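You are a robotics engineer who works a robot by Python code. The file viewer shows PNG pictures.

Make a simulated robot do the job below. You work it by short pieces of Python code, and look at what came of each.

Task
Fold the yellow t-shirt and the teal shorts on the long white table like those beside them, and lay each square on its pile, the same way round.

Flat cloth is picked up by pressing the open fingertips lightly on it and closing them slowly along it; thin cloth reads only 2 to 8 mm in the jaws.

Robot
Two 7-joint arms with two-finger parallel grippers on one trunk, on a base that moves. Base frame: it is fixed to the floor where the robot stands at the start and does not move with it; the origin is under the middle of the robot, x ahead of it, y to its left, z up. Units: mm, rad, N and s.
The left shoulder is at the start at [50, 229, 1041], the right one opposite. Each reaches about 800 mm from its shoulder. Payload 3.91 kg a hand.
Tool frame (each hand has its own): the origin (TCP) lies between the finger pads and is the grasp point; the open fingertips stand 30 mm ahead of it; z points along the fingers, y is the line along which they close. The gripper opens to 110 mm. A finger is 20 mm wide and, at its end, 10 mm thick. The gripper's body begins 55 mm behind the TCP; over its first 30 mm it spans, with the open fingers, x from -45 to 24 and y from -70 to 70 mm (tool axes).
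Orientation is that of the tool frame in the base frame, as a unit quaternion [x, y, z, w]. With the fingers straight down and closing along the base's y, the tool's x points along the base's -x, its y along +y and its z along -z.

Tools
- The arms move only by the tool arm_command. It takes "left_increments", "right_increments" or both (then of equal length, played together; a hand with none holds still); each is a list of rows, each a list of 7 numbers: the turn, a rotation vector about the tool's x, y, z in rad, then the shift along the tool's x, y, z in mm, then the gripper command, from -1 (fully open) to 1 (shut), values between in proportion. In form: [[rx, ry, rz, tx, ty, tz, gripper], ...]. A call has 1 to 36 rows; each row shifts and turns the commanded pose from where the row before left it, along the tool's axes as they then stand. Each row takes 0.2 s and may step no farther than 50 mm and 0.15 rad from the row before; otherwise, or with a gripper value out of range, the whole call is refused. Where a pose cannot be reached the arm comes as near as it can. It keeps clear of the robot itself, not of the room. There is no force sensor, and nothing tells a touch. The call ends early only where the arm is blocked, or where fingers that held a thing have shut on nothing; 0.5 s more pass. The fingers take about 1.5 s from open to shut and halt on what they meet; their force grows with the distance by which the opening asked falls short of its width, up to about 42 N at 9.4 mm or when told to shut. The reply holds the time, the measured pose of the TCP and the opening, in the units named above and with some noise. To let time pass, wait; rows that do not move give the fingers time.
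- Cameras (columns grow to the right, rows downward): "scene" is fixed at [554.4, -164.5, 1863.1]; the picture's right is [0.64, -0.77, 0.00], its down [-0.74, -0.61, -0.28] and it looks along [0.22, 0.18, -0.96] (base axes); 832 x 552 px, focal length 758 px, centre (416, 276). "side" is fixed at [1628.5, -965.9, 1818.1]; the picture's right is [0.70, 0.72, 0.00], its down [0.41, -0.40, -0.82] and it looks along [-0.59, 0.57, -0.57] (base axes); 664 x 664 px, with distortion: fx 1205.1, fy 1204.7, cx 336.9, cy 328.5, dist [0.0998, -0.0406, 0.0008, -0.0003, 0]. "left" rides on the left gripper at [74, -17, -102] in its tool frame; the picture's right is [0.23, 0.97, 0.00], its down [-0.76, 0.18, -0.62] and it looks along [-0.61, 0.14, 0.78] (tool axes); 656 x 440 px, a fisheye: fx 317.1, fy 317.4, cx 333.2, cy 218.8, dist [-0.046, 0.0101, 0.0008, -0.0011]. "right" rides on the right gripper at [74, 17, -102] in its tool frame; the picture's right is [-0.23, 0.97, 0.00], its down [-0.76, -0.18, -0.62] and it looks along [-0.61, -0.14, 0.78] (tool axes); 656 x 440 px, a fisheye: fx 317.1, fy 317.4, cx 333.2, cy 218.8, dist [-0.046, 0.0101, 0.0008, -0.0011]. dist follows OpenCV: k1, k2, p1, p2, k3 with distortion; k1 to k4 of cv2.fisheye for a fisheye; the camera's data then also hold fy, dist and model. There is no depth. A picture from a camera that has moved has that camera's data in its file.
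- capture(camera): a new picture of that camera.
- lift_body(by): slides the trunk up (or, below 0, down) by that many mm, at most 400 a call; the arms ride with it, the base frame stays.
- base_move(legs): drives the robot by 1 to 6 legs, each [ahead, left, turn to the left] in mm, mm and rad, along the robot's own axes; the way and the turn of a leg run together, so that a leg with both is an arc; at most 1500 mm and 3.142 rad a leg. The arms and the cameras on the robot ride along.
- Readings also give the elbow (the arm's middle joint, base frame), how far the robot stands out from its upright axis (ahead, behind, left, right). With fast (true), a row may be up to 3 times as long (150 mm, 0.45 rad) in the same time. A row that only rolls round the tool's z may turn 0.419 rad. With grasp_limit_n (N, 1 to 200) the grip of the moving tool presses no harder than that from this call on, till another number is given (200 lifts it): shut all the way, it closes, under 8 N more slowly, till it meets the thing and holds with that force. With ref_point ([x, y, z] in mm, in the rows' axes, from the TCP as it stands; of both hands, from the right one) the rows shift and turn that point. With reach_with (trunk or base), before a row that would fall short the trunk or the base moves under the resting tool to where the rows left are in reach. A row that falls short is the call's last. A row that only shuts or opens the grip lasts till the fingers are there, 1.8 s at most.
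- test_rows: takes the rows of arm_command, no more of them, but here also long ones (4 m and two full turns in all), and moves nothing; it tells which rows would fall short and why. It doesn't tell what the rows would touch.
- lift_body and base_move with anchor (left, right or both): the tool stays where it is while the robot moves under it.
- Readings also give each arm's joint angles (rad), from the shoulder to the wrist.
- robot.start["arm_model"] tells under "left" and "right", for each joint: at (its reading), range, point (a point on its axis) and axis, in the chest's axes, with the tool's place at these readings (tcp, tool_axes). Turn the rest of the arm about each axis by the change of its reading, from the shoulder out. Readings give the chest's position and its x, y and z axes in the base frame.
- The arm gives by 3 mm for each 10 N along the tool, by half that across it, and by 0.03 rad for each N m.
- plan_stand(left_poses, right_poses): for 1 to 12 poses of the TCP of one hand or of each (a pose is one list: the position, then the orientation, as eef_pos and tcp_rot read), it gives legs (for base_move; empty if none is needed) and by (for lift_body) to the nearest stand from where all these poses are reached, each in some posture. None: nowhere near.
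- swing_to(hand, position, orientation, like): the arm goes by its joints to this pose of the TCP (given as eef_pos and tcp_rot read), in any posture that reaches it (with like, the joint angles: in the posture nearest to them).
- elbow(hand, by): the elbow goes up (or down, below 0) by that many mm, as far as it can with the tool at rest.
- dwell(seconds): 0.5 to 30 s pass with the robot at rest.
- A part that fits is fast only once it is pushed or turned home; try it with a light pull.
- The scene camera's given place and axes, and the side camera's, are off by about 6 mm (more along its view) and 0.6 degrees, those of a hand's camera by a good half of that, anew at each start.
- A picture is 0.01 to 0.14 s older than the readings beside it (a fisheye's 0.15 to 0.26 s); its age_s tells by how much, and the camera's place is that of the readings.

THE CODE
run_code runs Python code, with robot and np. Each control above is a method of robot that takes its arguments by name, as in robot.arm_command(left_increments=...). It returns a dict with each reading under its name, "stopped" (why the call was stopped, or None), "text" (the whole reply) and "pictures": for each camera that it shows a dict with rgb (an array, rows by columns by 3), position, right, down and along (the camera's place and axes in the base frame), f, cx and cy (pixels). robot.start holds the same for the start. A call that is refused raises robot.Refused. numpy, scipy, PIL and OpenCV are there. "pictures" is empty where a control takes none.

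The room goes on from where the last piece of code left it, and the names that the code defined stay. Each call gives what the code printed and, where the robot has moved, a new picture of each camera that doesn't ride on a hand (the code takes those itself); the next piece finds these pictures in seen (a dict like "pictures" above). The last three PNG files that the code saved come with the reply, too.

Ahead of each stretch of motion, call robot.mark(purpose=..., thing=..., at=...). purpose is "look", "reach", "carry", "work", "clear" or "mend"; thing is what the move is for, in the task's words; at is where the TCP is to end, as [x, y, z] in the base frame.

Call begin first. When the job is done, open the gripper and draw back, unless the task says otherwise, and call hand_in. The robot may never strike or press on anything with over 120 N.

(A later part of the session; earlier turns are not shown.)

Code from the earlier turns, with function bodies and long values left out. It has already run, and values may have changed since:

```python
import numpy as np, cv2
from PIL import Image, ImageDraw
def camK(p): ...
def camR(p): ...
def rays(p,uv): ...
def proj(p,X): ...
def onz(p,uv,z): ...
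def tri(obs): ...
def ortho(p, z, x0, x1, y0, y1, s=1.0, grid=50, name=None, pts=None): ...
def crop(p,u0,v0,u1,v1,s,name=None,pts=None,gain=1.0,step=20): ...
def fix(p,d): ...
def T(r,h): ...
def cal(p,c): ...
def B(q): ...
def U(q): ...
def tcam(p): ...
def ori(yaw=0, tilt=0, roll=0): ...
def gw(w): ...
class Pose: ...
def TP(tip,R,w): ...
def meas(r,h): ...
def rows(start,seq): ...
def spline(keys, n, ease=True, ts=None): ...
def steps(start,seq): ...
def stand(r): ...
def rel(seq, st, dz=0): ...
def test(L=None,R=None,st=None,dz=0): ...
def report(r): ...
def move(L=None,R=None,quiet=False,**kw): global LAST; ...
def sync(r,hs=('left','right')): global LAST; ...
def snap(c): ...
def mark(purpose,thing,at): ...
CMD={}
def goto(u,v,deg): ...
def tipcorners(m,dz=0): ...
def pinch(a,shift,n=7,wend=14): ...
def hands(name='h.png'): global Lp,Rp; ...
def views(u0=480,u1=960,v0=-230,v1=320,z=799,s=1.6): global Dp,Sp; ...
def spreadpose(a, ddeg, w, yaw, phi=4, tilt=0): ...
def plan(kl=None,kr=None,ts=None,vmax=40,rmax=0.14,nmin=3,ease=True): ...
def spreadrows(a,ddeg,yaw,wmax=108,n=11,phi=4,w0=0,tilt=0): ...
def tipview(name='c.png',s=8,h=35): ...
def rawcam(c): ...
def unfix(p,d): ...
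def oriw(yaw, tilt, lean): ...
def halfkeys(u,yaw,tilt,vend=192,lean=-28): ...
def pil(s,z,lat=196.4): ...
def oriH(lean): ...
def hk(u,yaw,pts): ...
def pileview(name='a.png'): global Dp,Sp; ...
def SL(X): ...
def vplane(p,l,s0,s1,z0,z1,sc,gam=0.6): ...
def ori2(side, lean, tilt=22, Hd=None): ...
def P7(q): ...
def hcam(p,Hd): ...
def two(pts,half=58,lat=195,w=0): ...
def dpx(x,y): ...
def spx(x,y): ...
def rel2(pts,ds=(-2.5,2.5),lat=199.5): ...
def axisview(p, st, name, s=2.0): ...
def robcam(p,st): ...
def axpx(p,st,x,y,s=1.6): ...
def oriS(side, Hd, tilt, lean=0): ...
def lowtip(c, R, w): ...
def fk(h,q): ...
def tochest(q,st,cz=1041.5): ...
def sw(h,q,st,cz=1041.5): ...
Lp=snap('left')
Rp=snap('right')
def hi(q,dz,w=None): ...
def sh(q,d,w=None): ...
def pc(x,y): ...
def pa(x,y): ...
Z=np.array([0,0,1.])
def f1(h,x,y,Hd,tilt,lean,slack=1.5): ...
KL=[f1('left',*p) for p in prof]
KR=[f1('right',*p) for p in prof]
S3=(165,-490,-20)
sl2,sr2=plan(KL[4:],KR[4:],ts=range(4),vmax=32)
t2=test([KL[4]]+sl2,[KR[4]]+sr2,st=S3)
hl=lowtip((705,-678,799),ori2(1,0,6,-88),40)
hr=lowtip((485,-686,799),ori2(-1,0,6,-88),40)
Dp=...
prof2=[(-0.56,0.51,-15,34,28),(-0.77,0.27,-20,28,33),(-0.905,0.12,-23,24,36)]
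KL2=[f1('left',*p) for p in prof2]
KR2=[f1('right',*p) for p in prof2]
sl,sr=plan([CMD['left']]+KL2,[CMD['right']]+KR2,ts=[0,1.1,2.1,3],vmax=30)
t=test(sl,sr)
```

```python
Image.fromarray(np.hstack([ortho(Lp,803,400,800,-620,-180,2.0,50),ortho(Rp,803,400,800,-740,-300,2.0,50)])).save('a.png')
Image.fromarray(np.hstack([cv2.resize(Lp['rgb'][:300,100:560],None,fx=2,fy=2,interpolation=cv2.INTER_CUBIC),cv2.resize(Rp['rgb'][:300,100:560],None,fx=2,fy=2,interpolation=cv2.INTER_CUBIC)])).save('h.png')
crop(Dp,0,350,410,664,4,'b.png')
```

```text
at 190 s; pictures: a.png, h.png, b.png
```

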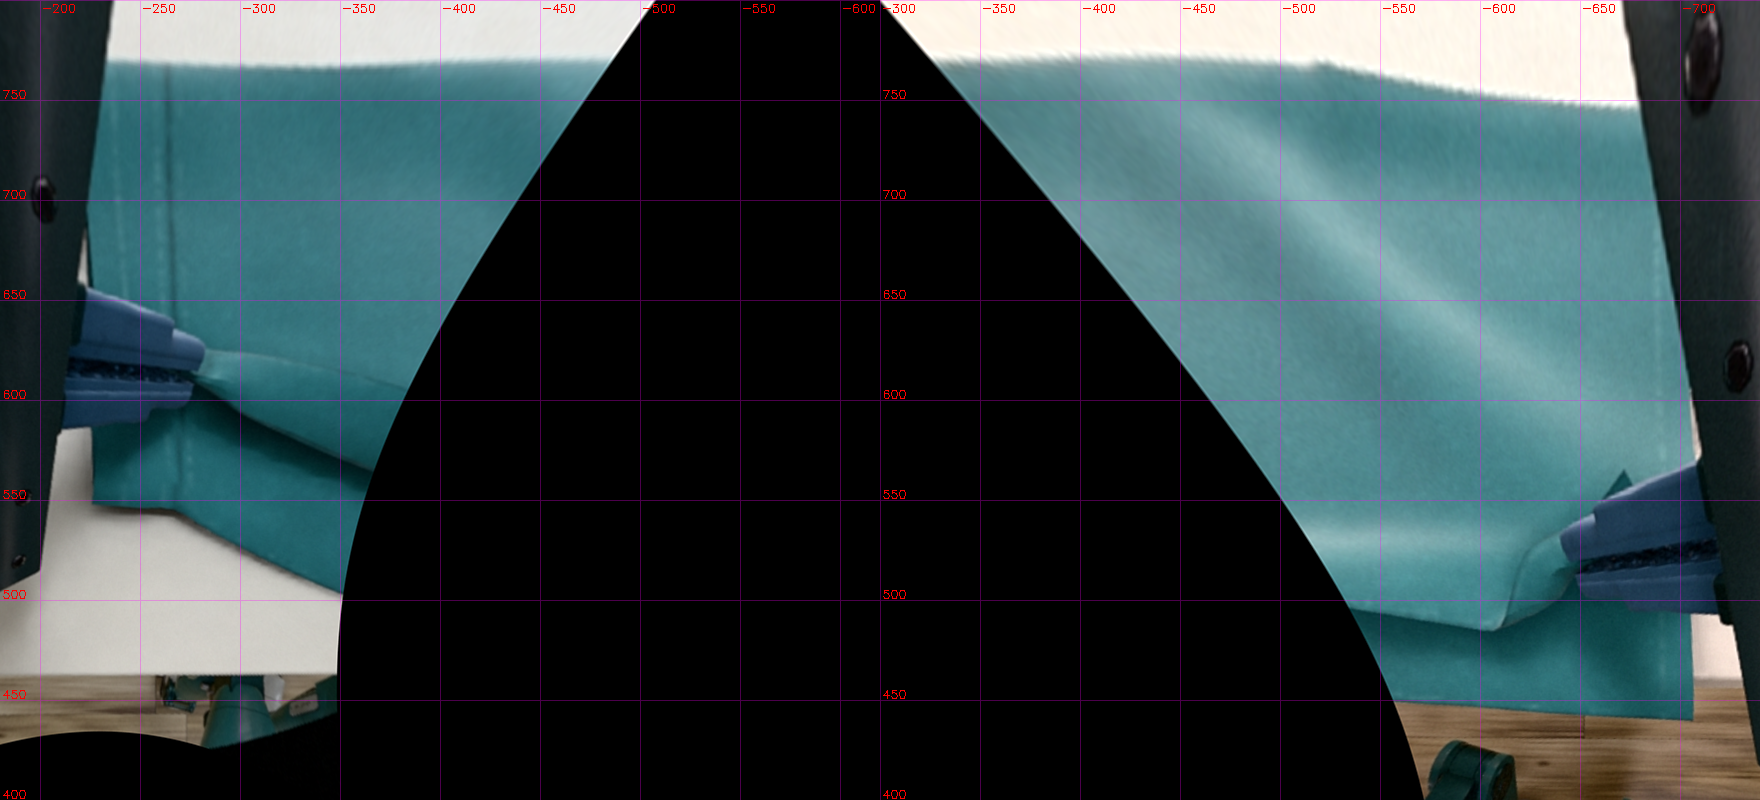

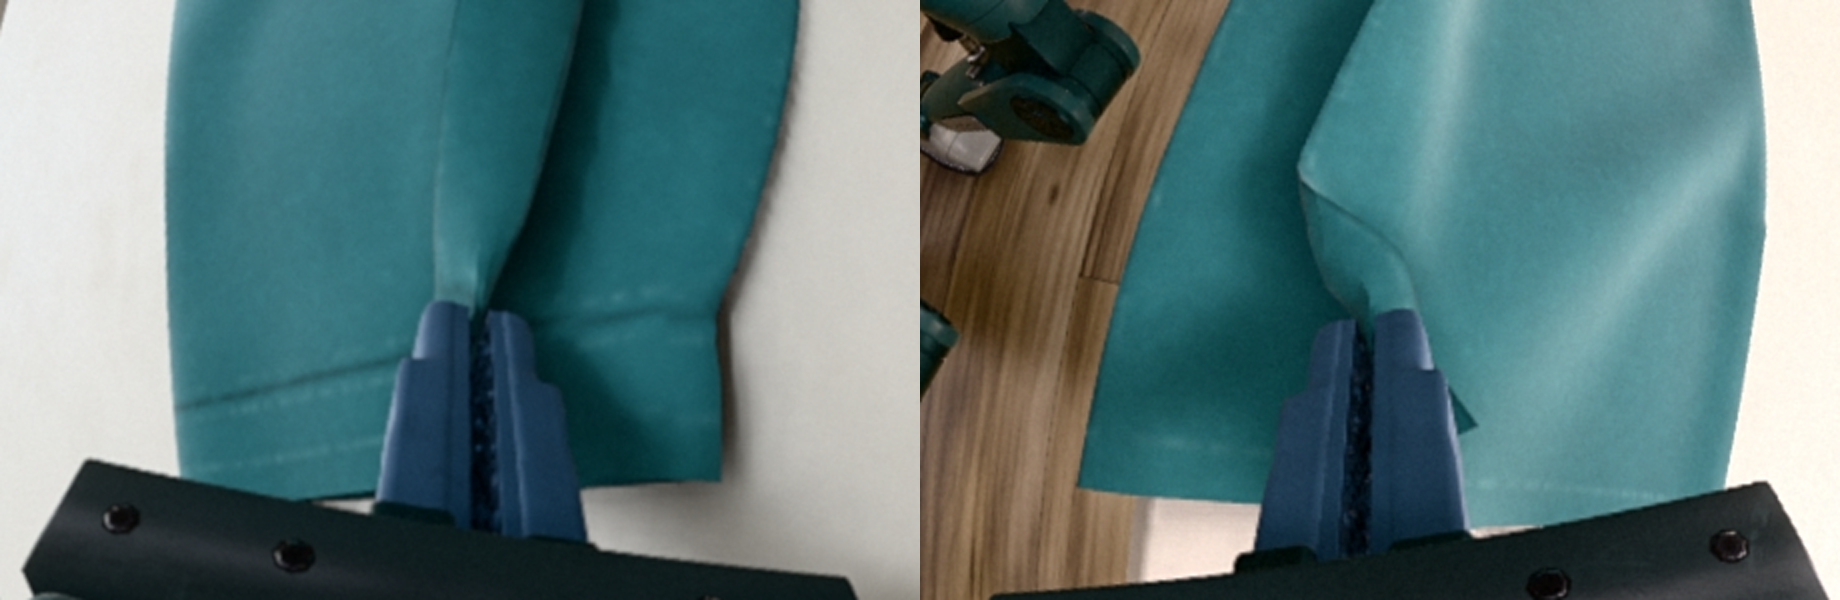

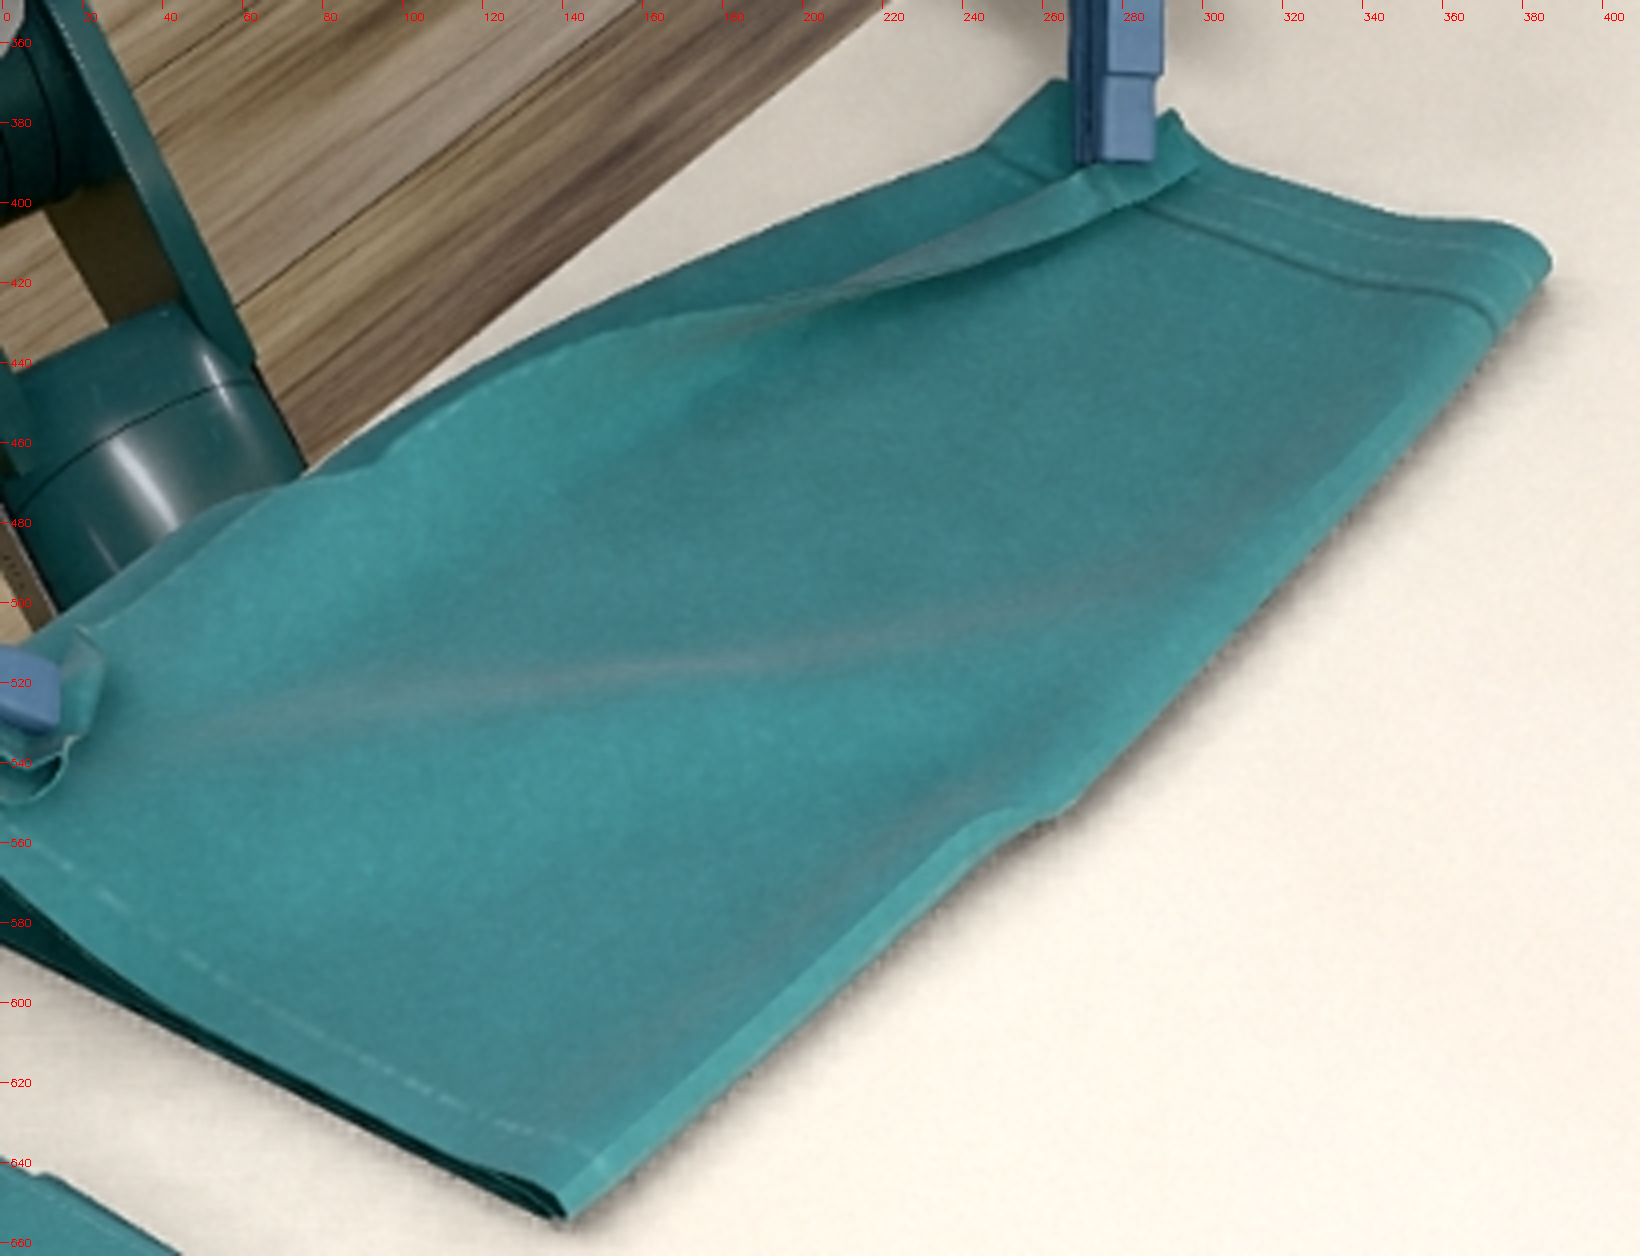

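```python
el=TP((585,-266,817.5),ori2(1,37,23,-21),0); er=TP((483,-659.5,820),ori2(-1,37,23,25),0)
sl=spline([CMD['left'],el],4); sr=spline([CMD['right'],er],4); t=test(sl,sr); print(t)
if t.startswith('every'):
    r=move(sl,sr); hands()
    views(400,860,-800,-150,803,1.45); crop(Dp,0,350,410,664,4,'b.png')
```

```text
every row is in reach
t 190.9 stopped None stand [ 162.8 -488.7  -20.1] chest z 1042.2
left tip [ 585.8 -266.1  817.4] z-axis [ 38. -56. -73.] y-axis [-75.  28. -60.] w 3.4 | err [ 0.8 -0.1 -0.1] rot 0.005 | q [1.33, 2.08, -1.68, 2.36, -1.31, 0.58, -1.68] elb [ 263.8   15.8 1072.1]
right tip [ 483.3 -659.4  819.4] z-axis [ 34.  59. -73.] y-axis [72. 34. 60.] w 3.1 | err [ 0.3  0.1 -0.6] rot 0.003 | q [1.87, 0.91, -2.14, 2.29, -1.57, 0.46, -1.21] elb [  240.  -1011.2  1090.9]
at 192 s; pictures: scene, side, h.png, a.png, b.png
```

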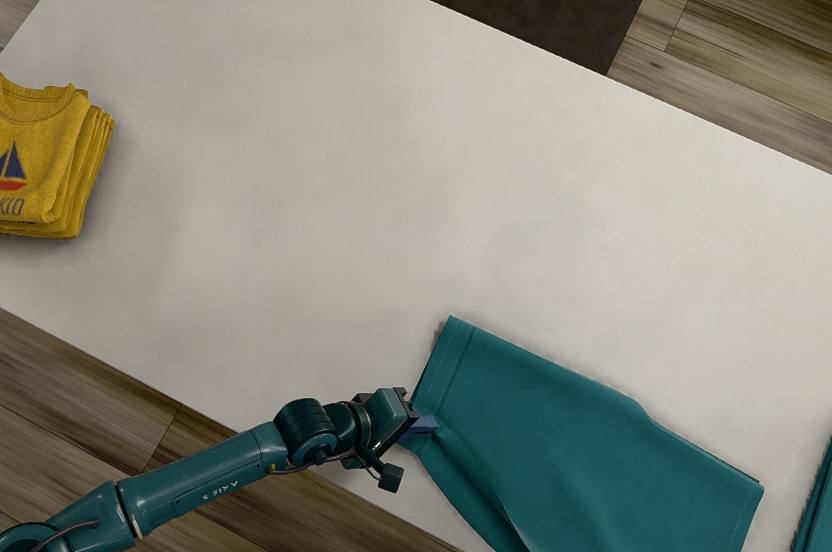

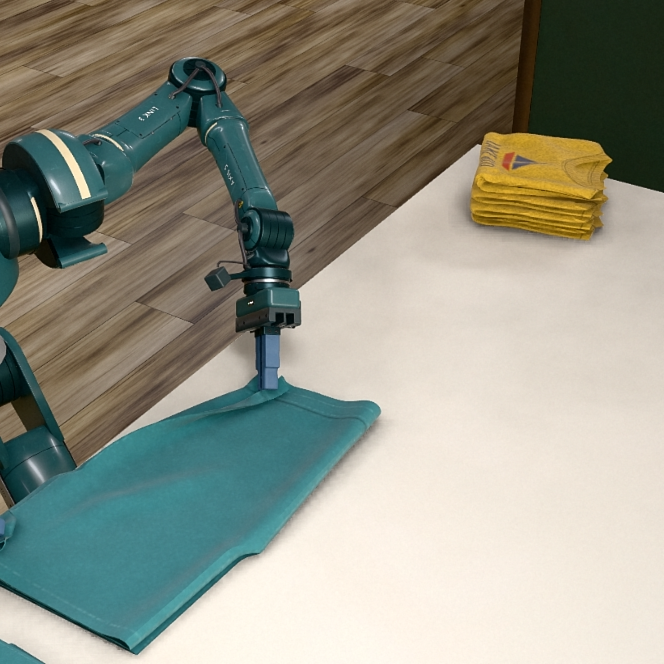

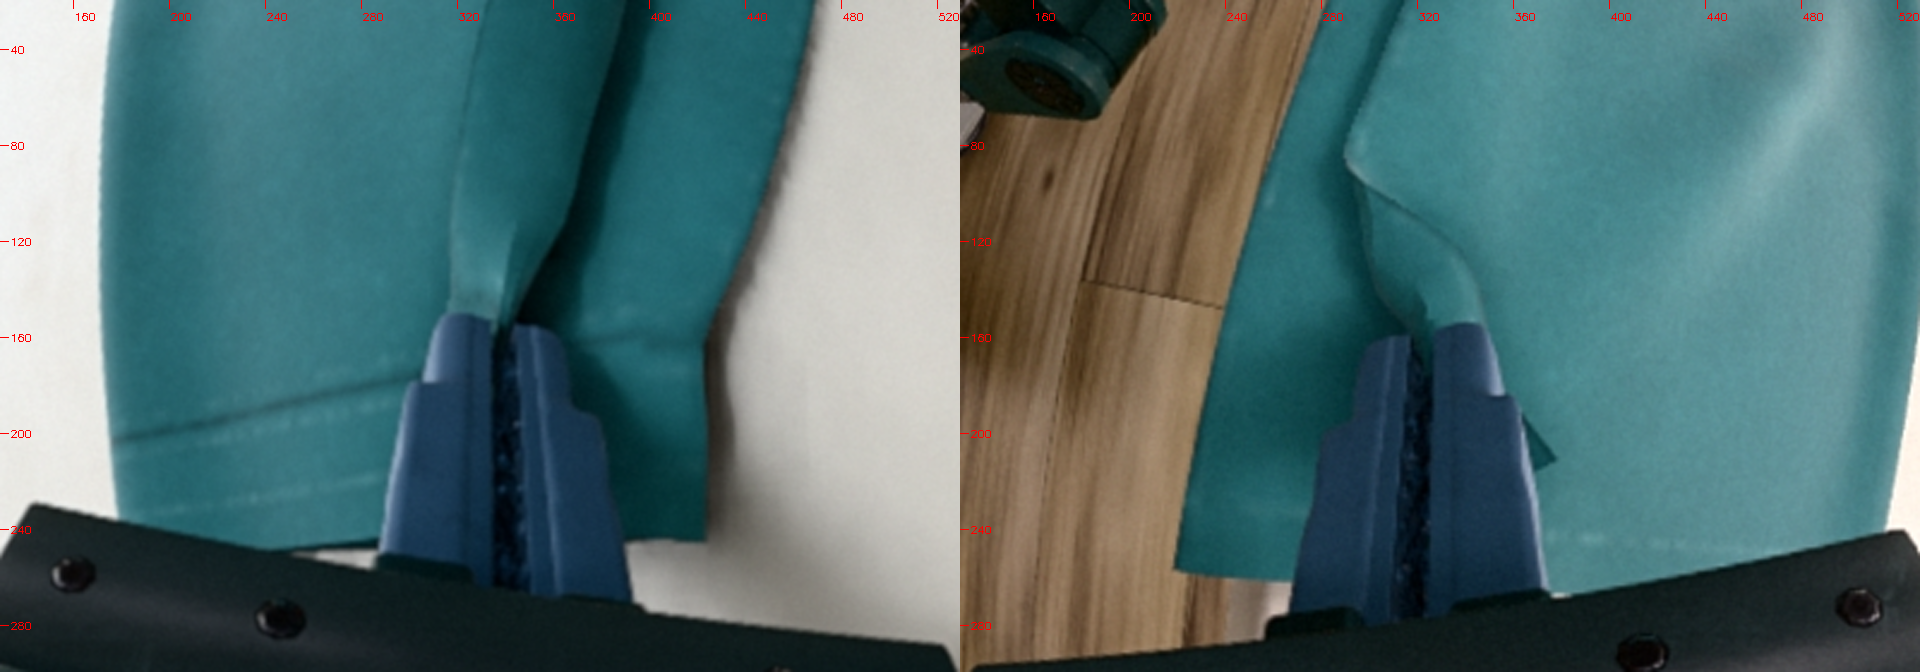

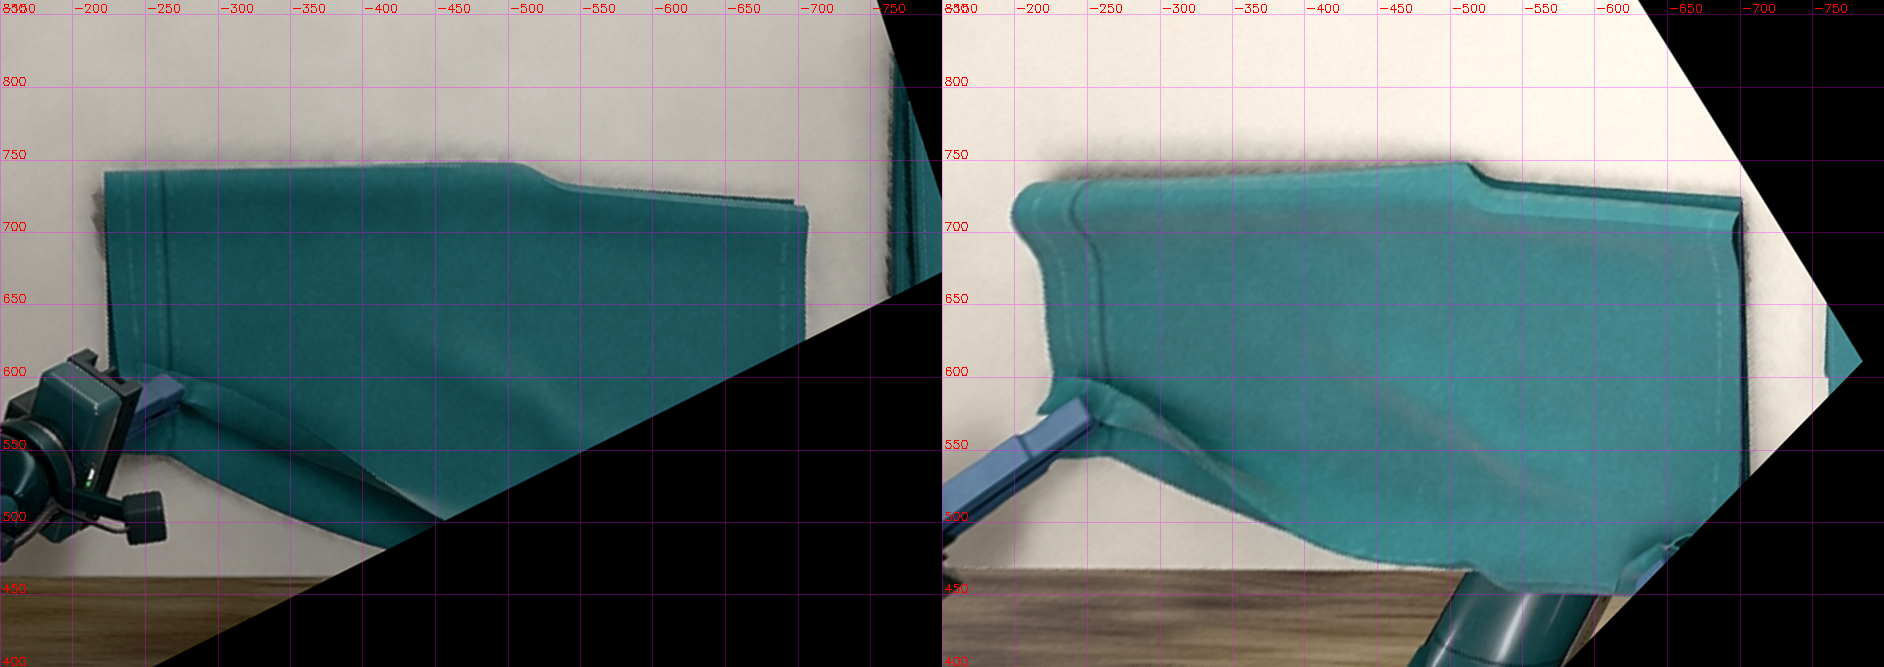

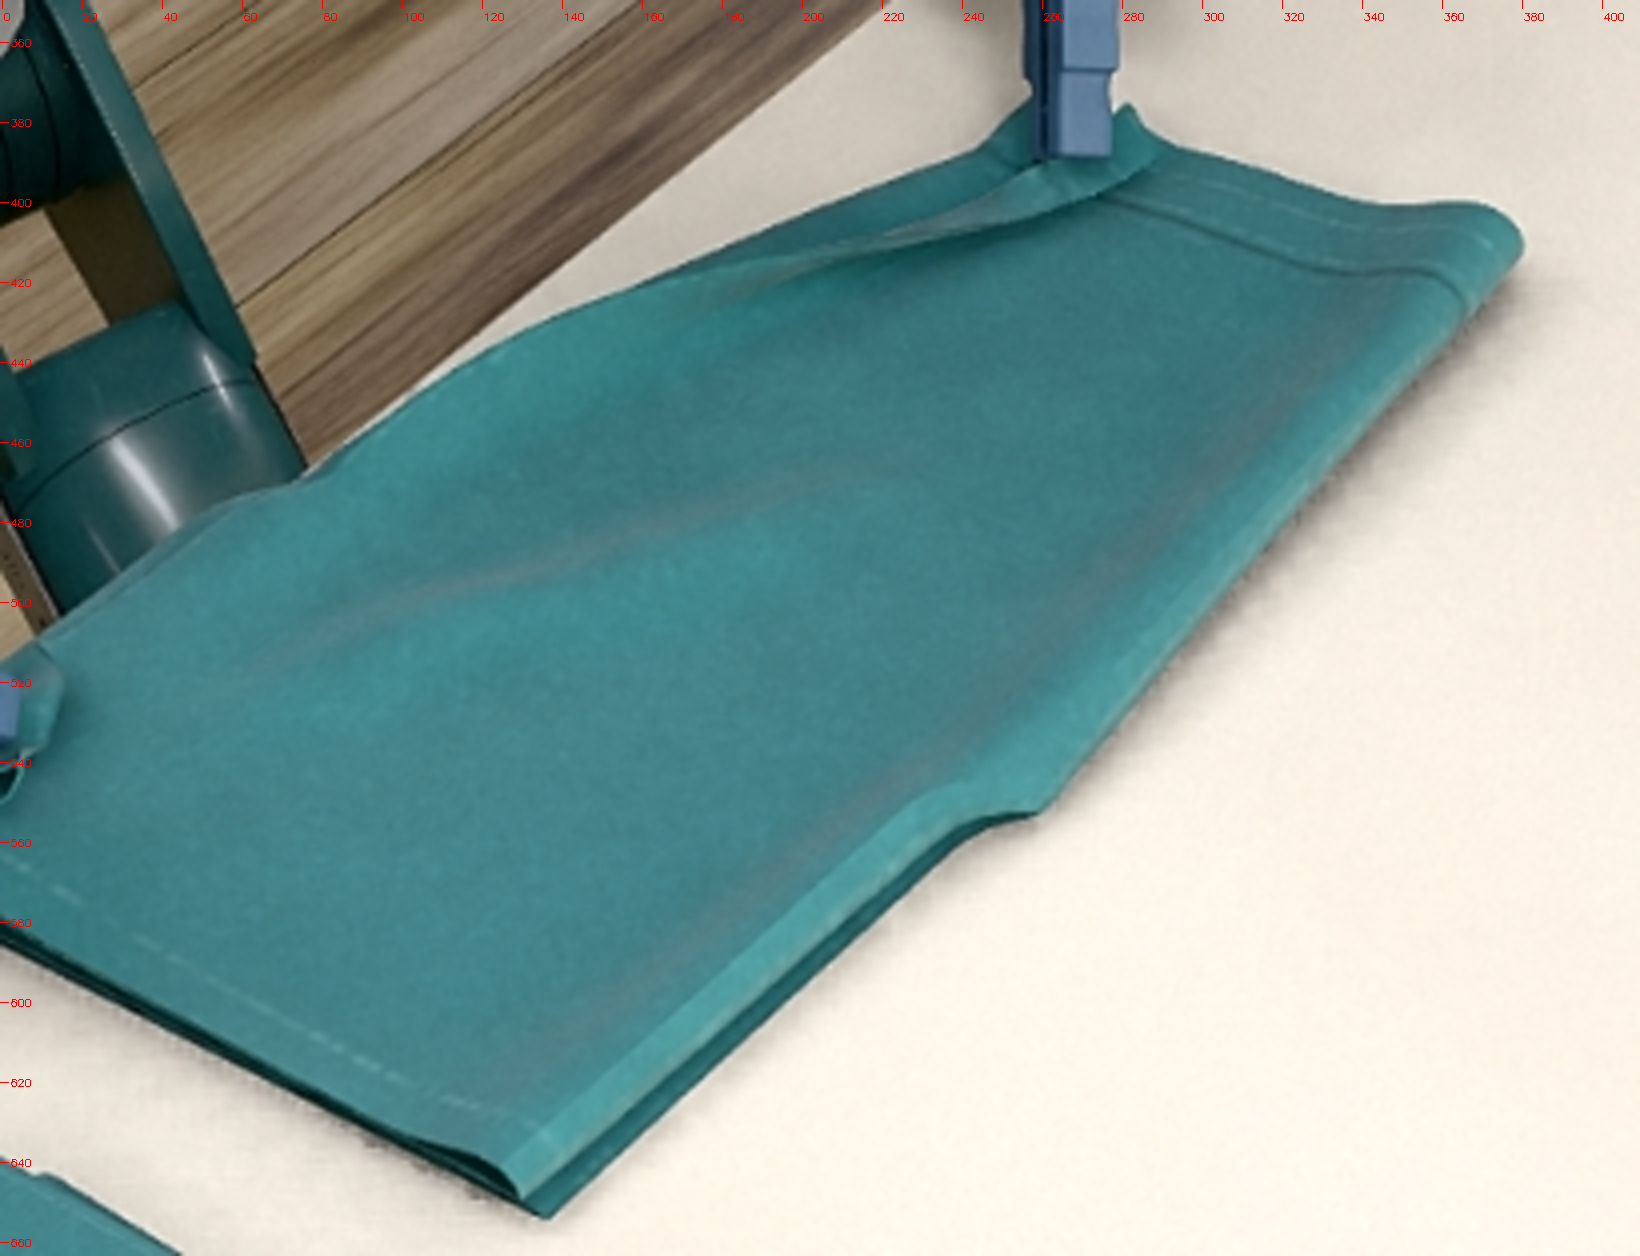

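```python
def letgo(q,sd,Hd,tilt,pts):
    d=-np.array([np.cos(np.radians(Hd)),np.sin(np.radians(Hd)),0])
    return [TP(q.tip+d*b+Z*dz,ori2(sd,ln,tilt,Hd),w) for b,dz,ln,w in pts]
pts=[(2,4,37,14),(9,9.5,36,26),(30,13,30,28),(52,28,20,30),(58,70,8,34)]
kl=[CMD['left']]+letgo(el,1,-21,23,pts); kr=[CMD['right']]+letgo(er,-1,25,23,pts)
ts=[0,2.5,5,7.5,10,13]
sl=spline(kl,13,ease=False,ts=ts); sr=spline(kr,13,ease=False,ts=ts); t=test(sl,sr); print(t,steps(CMD['left'],sl))
if t.startswith('every'):
    mark('clear','teal shorts',sr[-1].p)
    r=move(sl,sr); hands()
    views(400,860,-800,-150,803,1.45); crop(Dp,0,350,410,664,4,'b.png')
```

```text
every row is in reach (17.6, 0.07)
t 195.4 stopped None stand [ 162.8 -488.6  -20.1] chest z 1042.2
left tip [ 530.5 -245.1  887.9] z-axis [ -2. -41. -91.] y-axis [-93.  35. -14.] w 34.6 | err [-0.4  0.2  0.4] rot 0.005 | q [1.26, 2.01, -1.17, 2.3, -1.04, 1.33, -1.34] elb [ 286.    14.5 1084.1]
right tip [ 431.  -684.4  889.5] z-axis [ -5.  41. -91.] y-axis [90. 42. 14.] w 34.6 | err [ 0.6 -0.4 -0.5] rot 0.007 | q [2.12, 0.83, -2.02, 2.19, -0.94, 1.06, -1.27] elb [ 243.1 -992.6 1150.9]
at 195 s; pictures: scene, side, h.png, a.png, b.png
```

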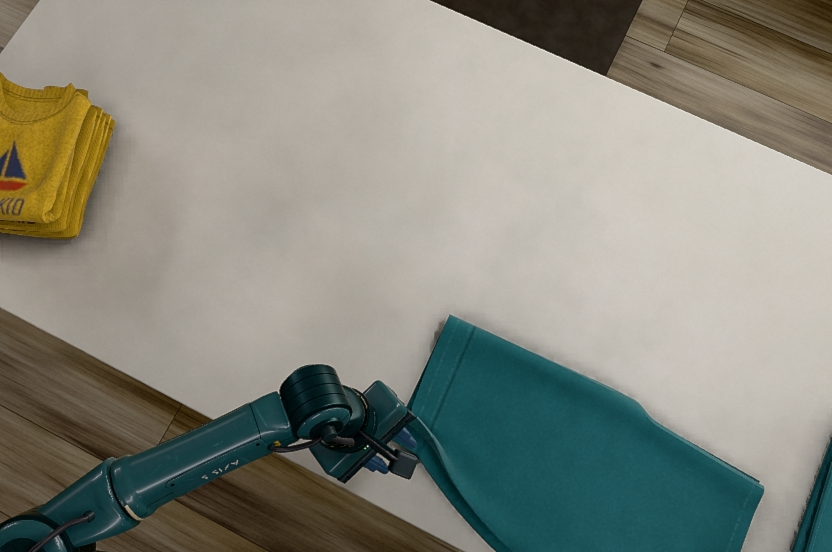

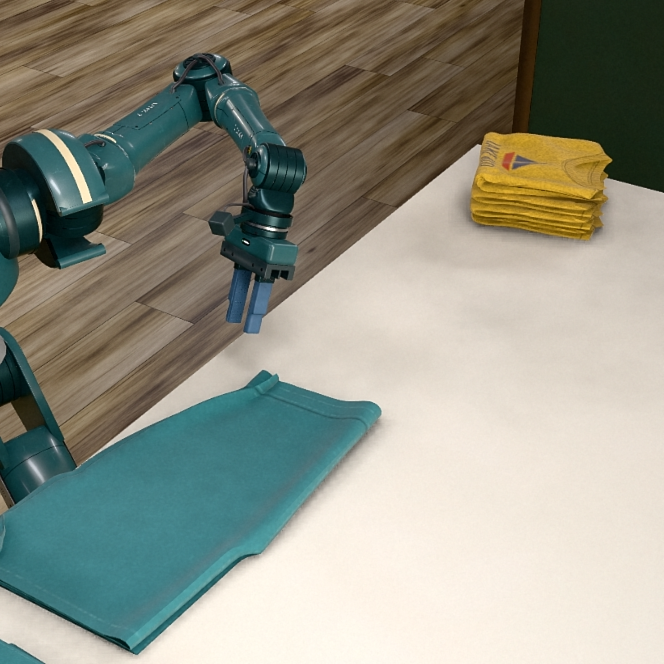

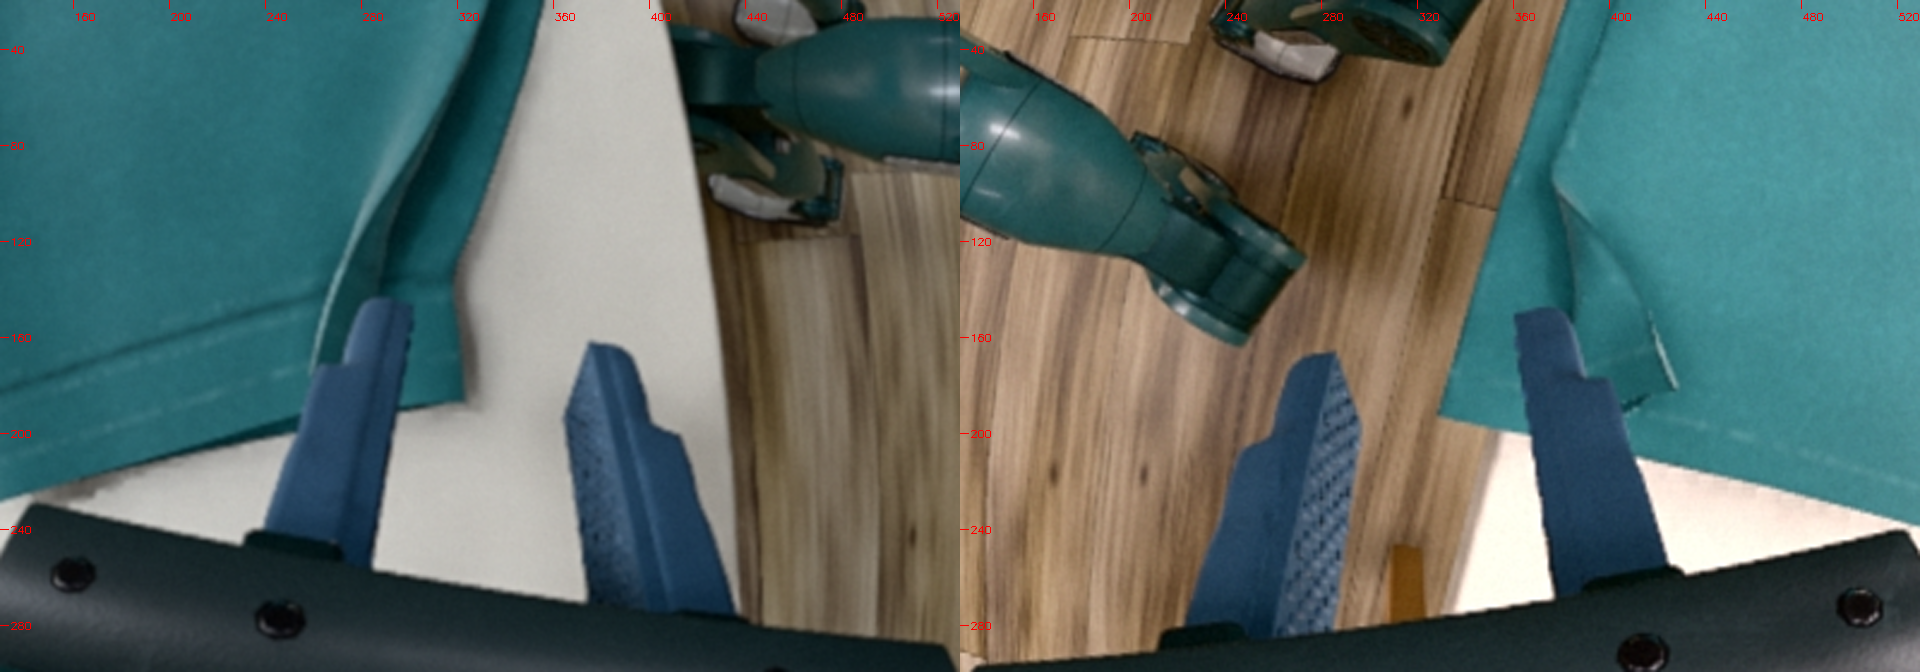

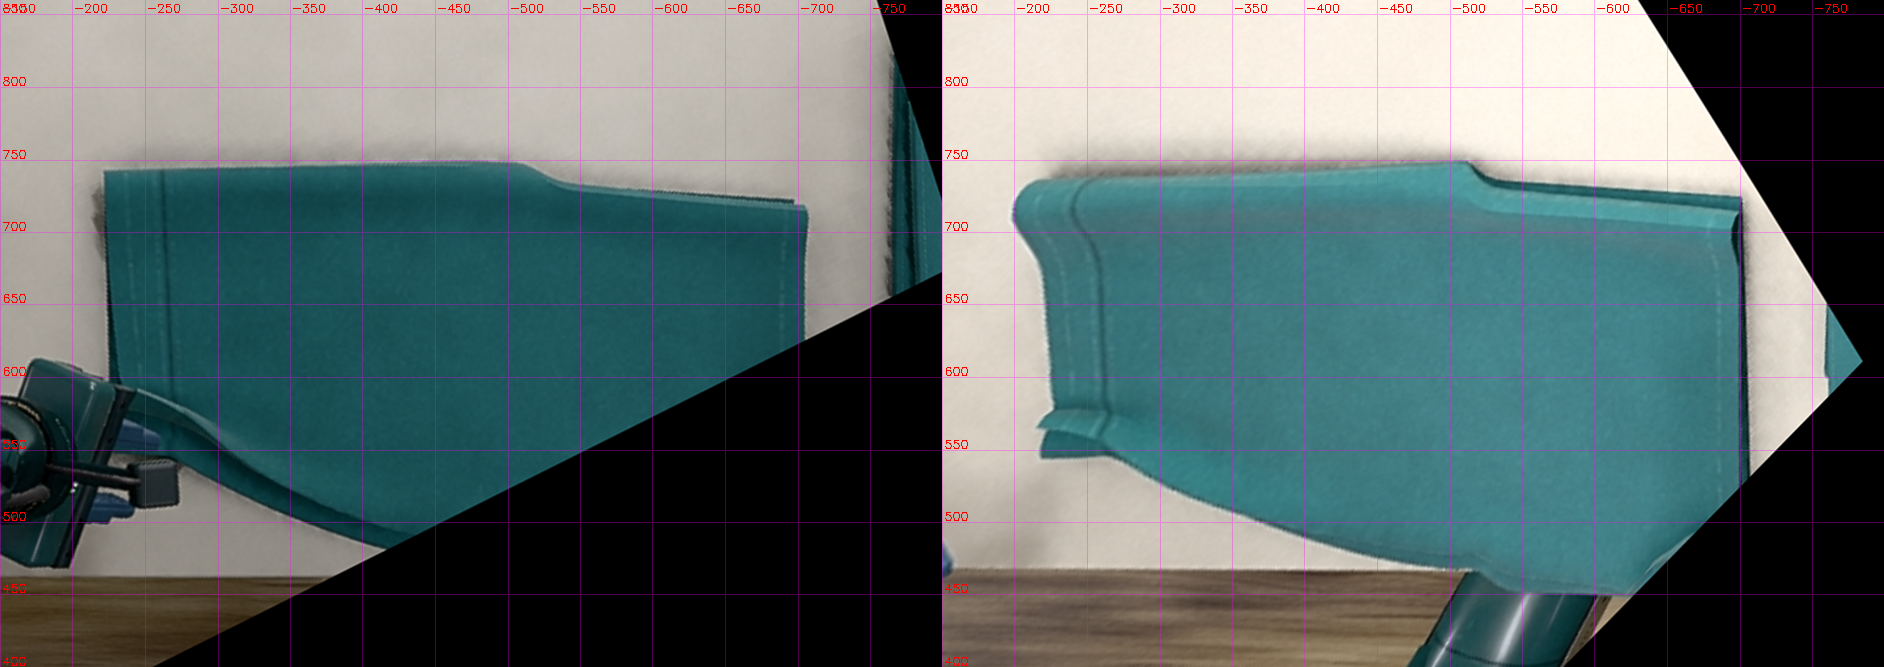

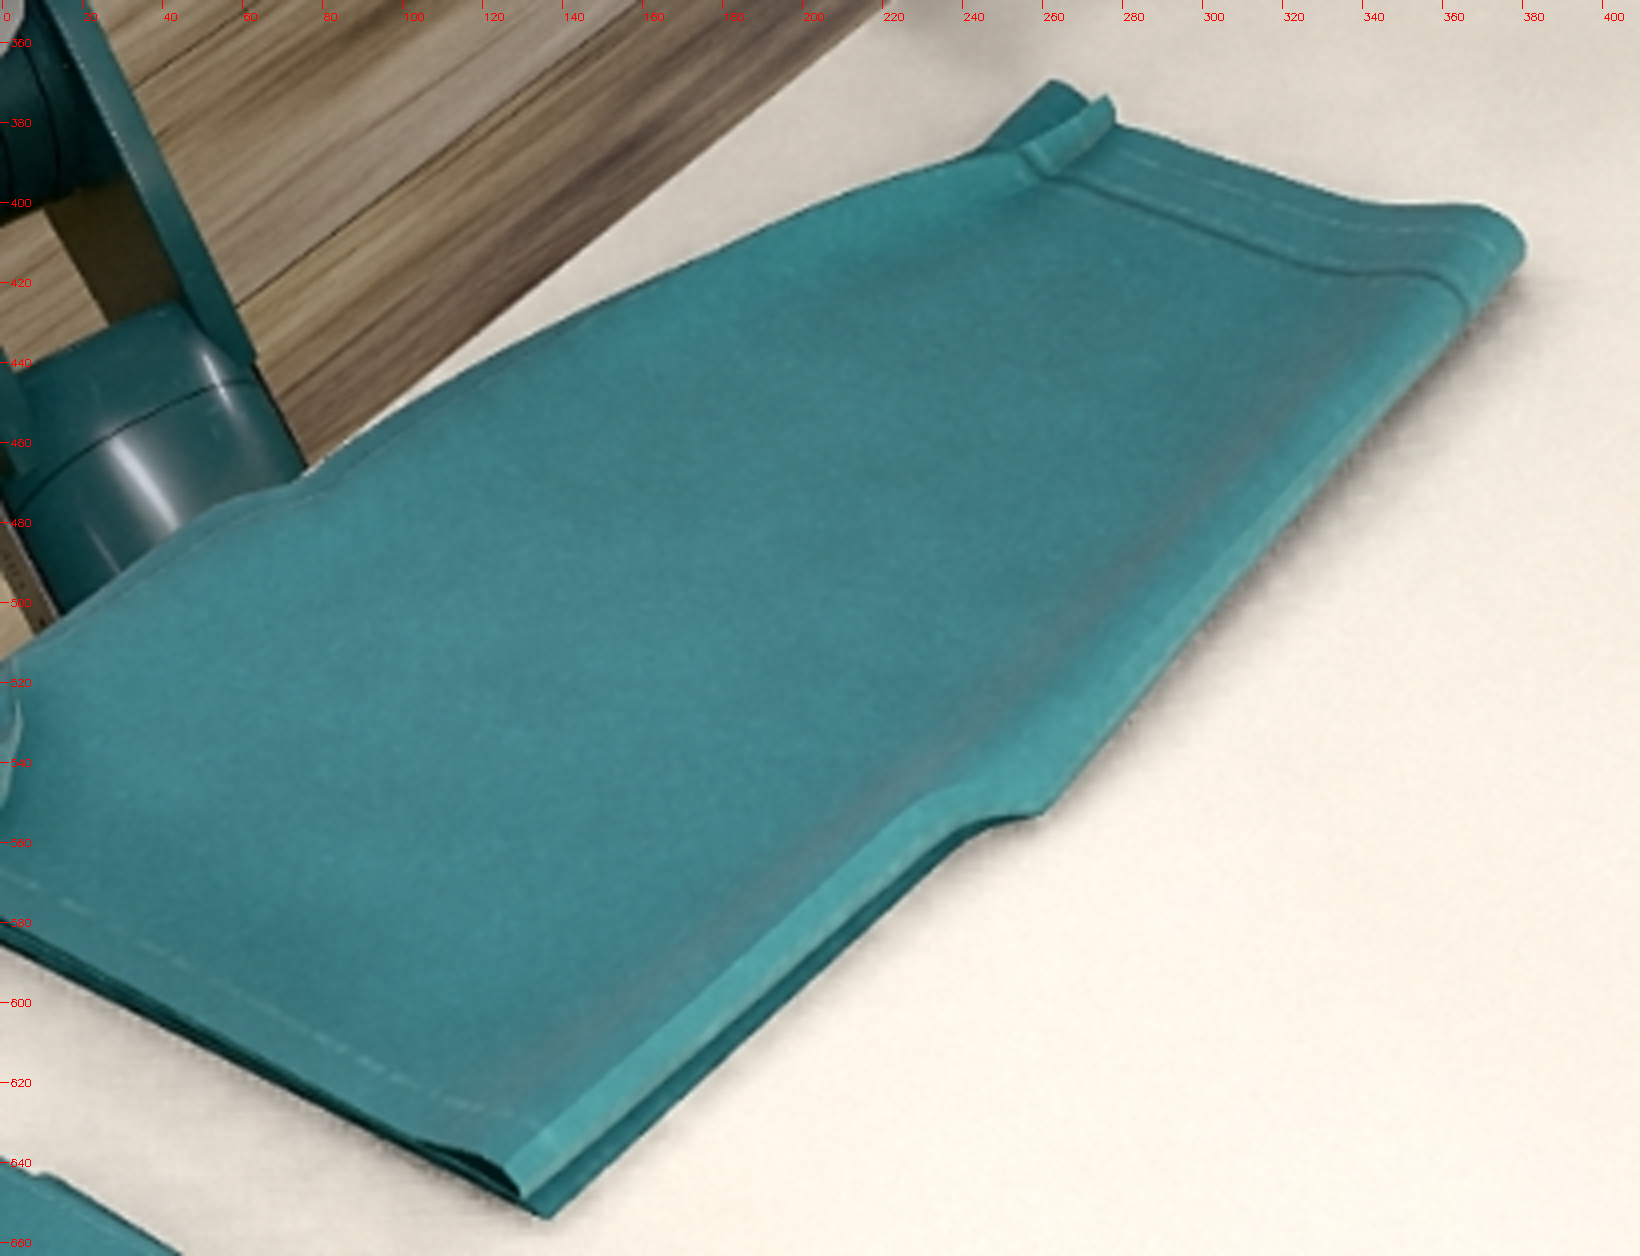

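```python
Image.fromarray(np.hstack([ortho(Lp,803,480,680,-380,-180,4.5,20),ortho(Rp,802,410,610,-740,-540,4.5,20)])).save('a.png')
def hp(x,y): return (130+(x%960)/2.4-.5,20+y/2.4-.5)
print('L tip',tri([(Lp,hp(313,372)),(Dp,(1107/4-.5,350+96/4-.5))]))
for z in (805,815,825): print(z,'R tip',onz(Rp,hp(1678,388),z)[0],onz(Rp,hp(1650,312),z)[0], 'side',onz(Dp,(20/4,350+720/4),z)[0])
print(Rp['position'],Lp['position'])
print(tri([(Rp,hp(1650,312)),(Dp,(20/4,350+720/4))]))
```

```text
L tip (array([ 587.6, -245.8,  830.4]), [np.float64(0.3), np.float64(0.3)])
805 R tip [ 514.3 -677.2  805. ] [ 498.1 -655.4  805. ] side [ 474.2 -641.7  805. ]
815 R tip [ 510.4 -676.8  815. ] [ 494.9 -655.9  815. ] side [ 483.  -648.4  815. ]
825 R tip [ 506.5 -676.4  825. ] [ 491.6 -656.4  825. ] side [ 491.8 -655.1  825. ]
[ 421.1 -667.9 1043.6] [ 521.8 -261.3 1045.6]
(array([ 491.9, -655.9,  825.3]), [np.float64(0.6), np.float64(0.6)])
at 195 s; pictures: a.png
```

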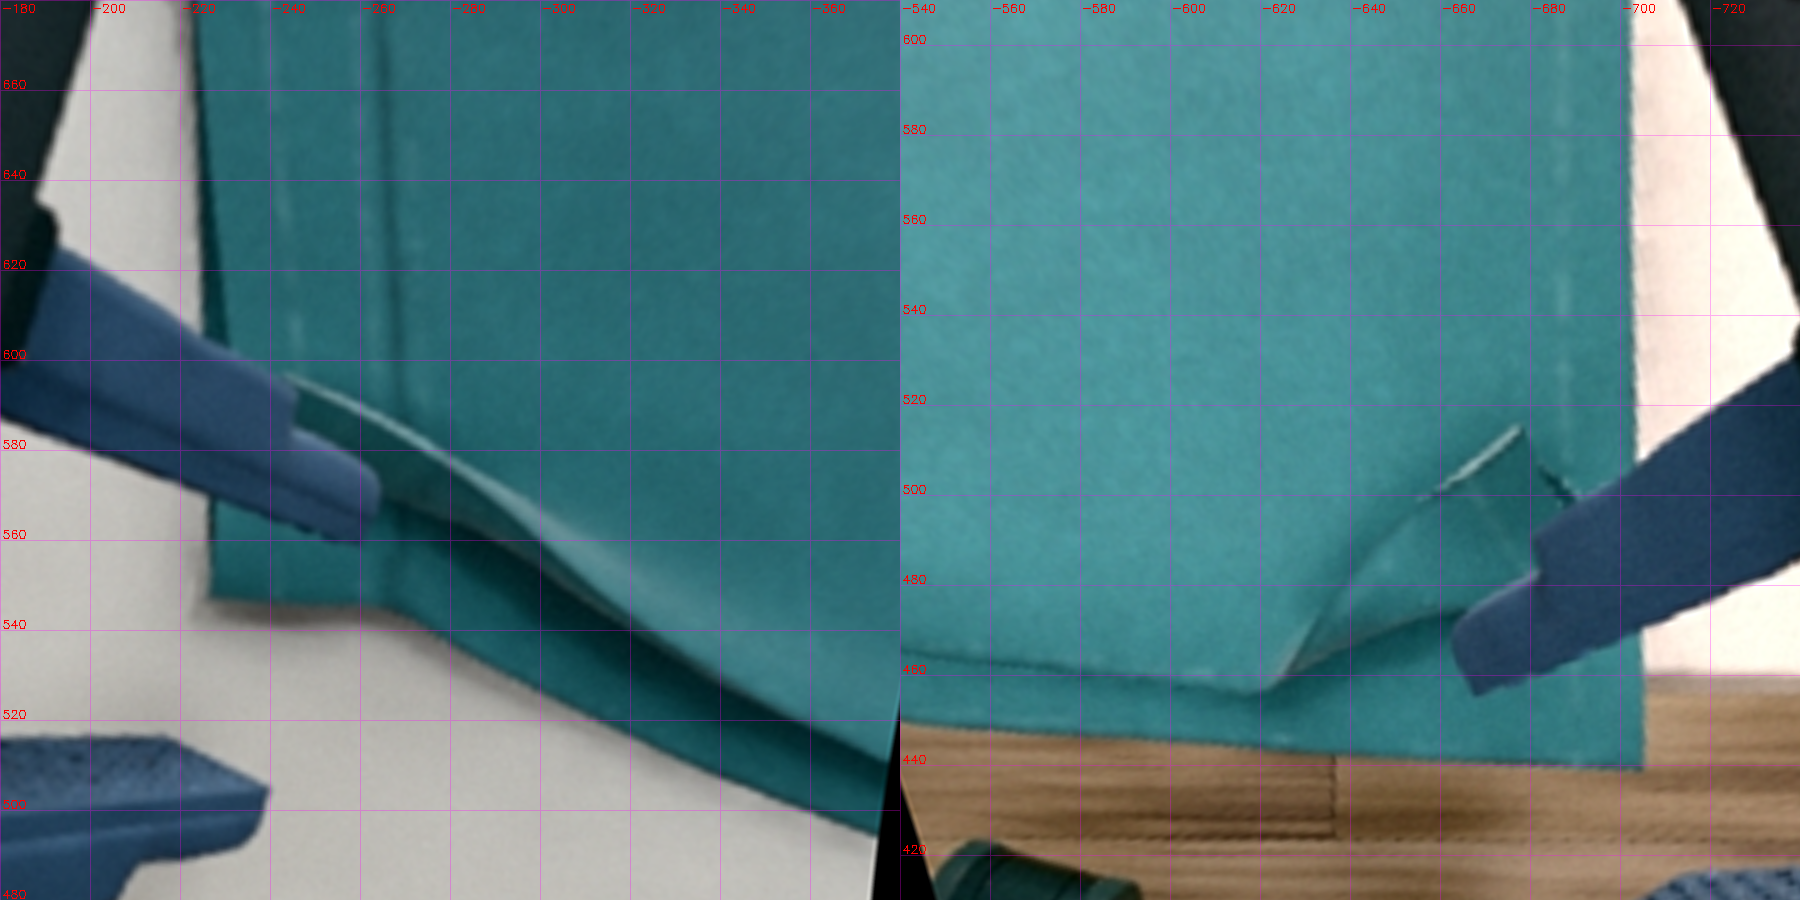

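```python
aL=(620,-261,801.0); aR=(538,-665,801.0)
l0=spreadpose(aL,168,0,78,4,-5); r0=spreadpose(aR,195,0,-75,4,-5)
sl,sr=plan([CMD['left'],hi(sh(l0,(-22,0,0),6),62),hi(l0,22),hi(l0,5)],[CMD['right'],hi(sh(r0,(-25,-3,0),6),62),hi(r0,22),hi(r0,5)],ts=[0,3,4.6,5.6],vmax=30)
sl+=[hi(l0,1.5),l0]; sr+=[hi(r0,1.5),r0]
pl_=spreadrows(aL,168,78,wmax=84,n=9,phi=4,tilt=-5); pr_=spreadrows(aR,195,-75,wmax=90,n=9,phi=4,tilt=-5)
t=test(sl+pl_,sr+pr_); print(len(sl),t)
if t.startswith('every'):
    mark('work','teal shorts',r0.p)
    r=move(sl,sr); hands('h0.png')
    print([np.round(meas(r,h).tip-CMD[h].tip,1) for h in CMD])
```

```text
10 every row is in reach
t 197.7 stopped None stand [ 162.8 -488.6  -20.1] chest z 1043.2
left tip [ 615.7 -259.7  805. ] z-axis [ -8.  -7. -99.] y-axis [-98.  21.   6.] w 0.0 | err [0.6 0.3 3.6] rot 0.009 | q [1.03, 1.48, -1.07, 2.06, -1.52, 1.55, -0.87] elb [ 434.3  -18.4 1028.3]
right tip [ 534.  -666.3  803.4] z-axis [ -9.   7. -99.] y-axis [96. 26. -7.] w 0.0 | err [ 0.8 -0.   2. ] rot 0.004 | q [1.99, 0.27, -2.15, 1.74, -1.08, 1.08, -0.97] elb [ 375.3 -882.  1157. ]
[array([0.6, 0.3, 3.6]), array([ 0.8, -0. ,  2. ])]
at 198 s; pictures: scene, side, h0.png
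```

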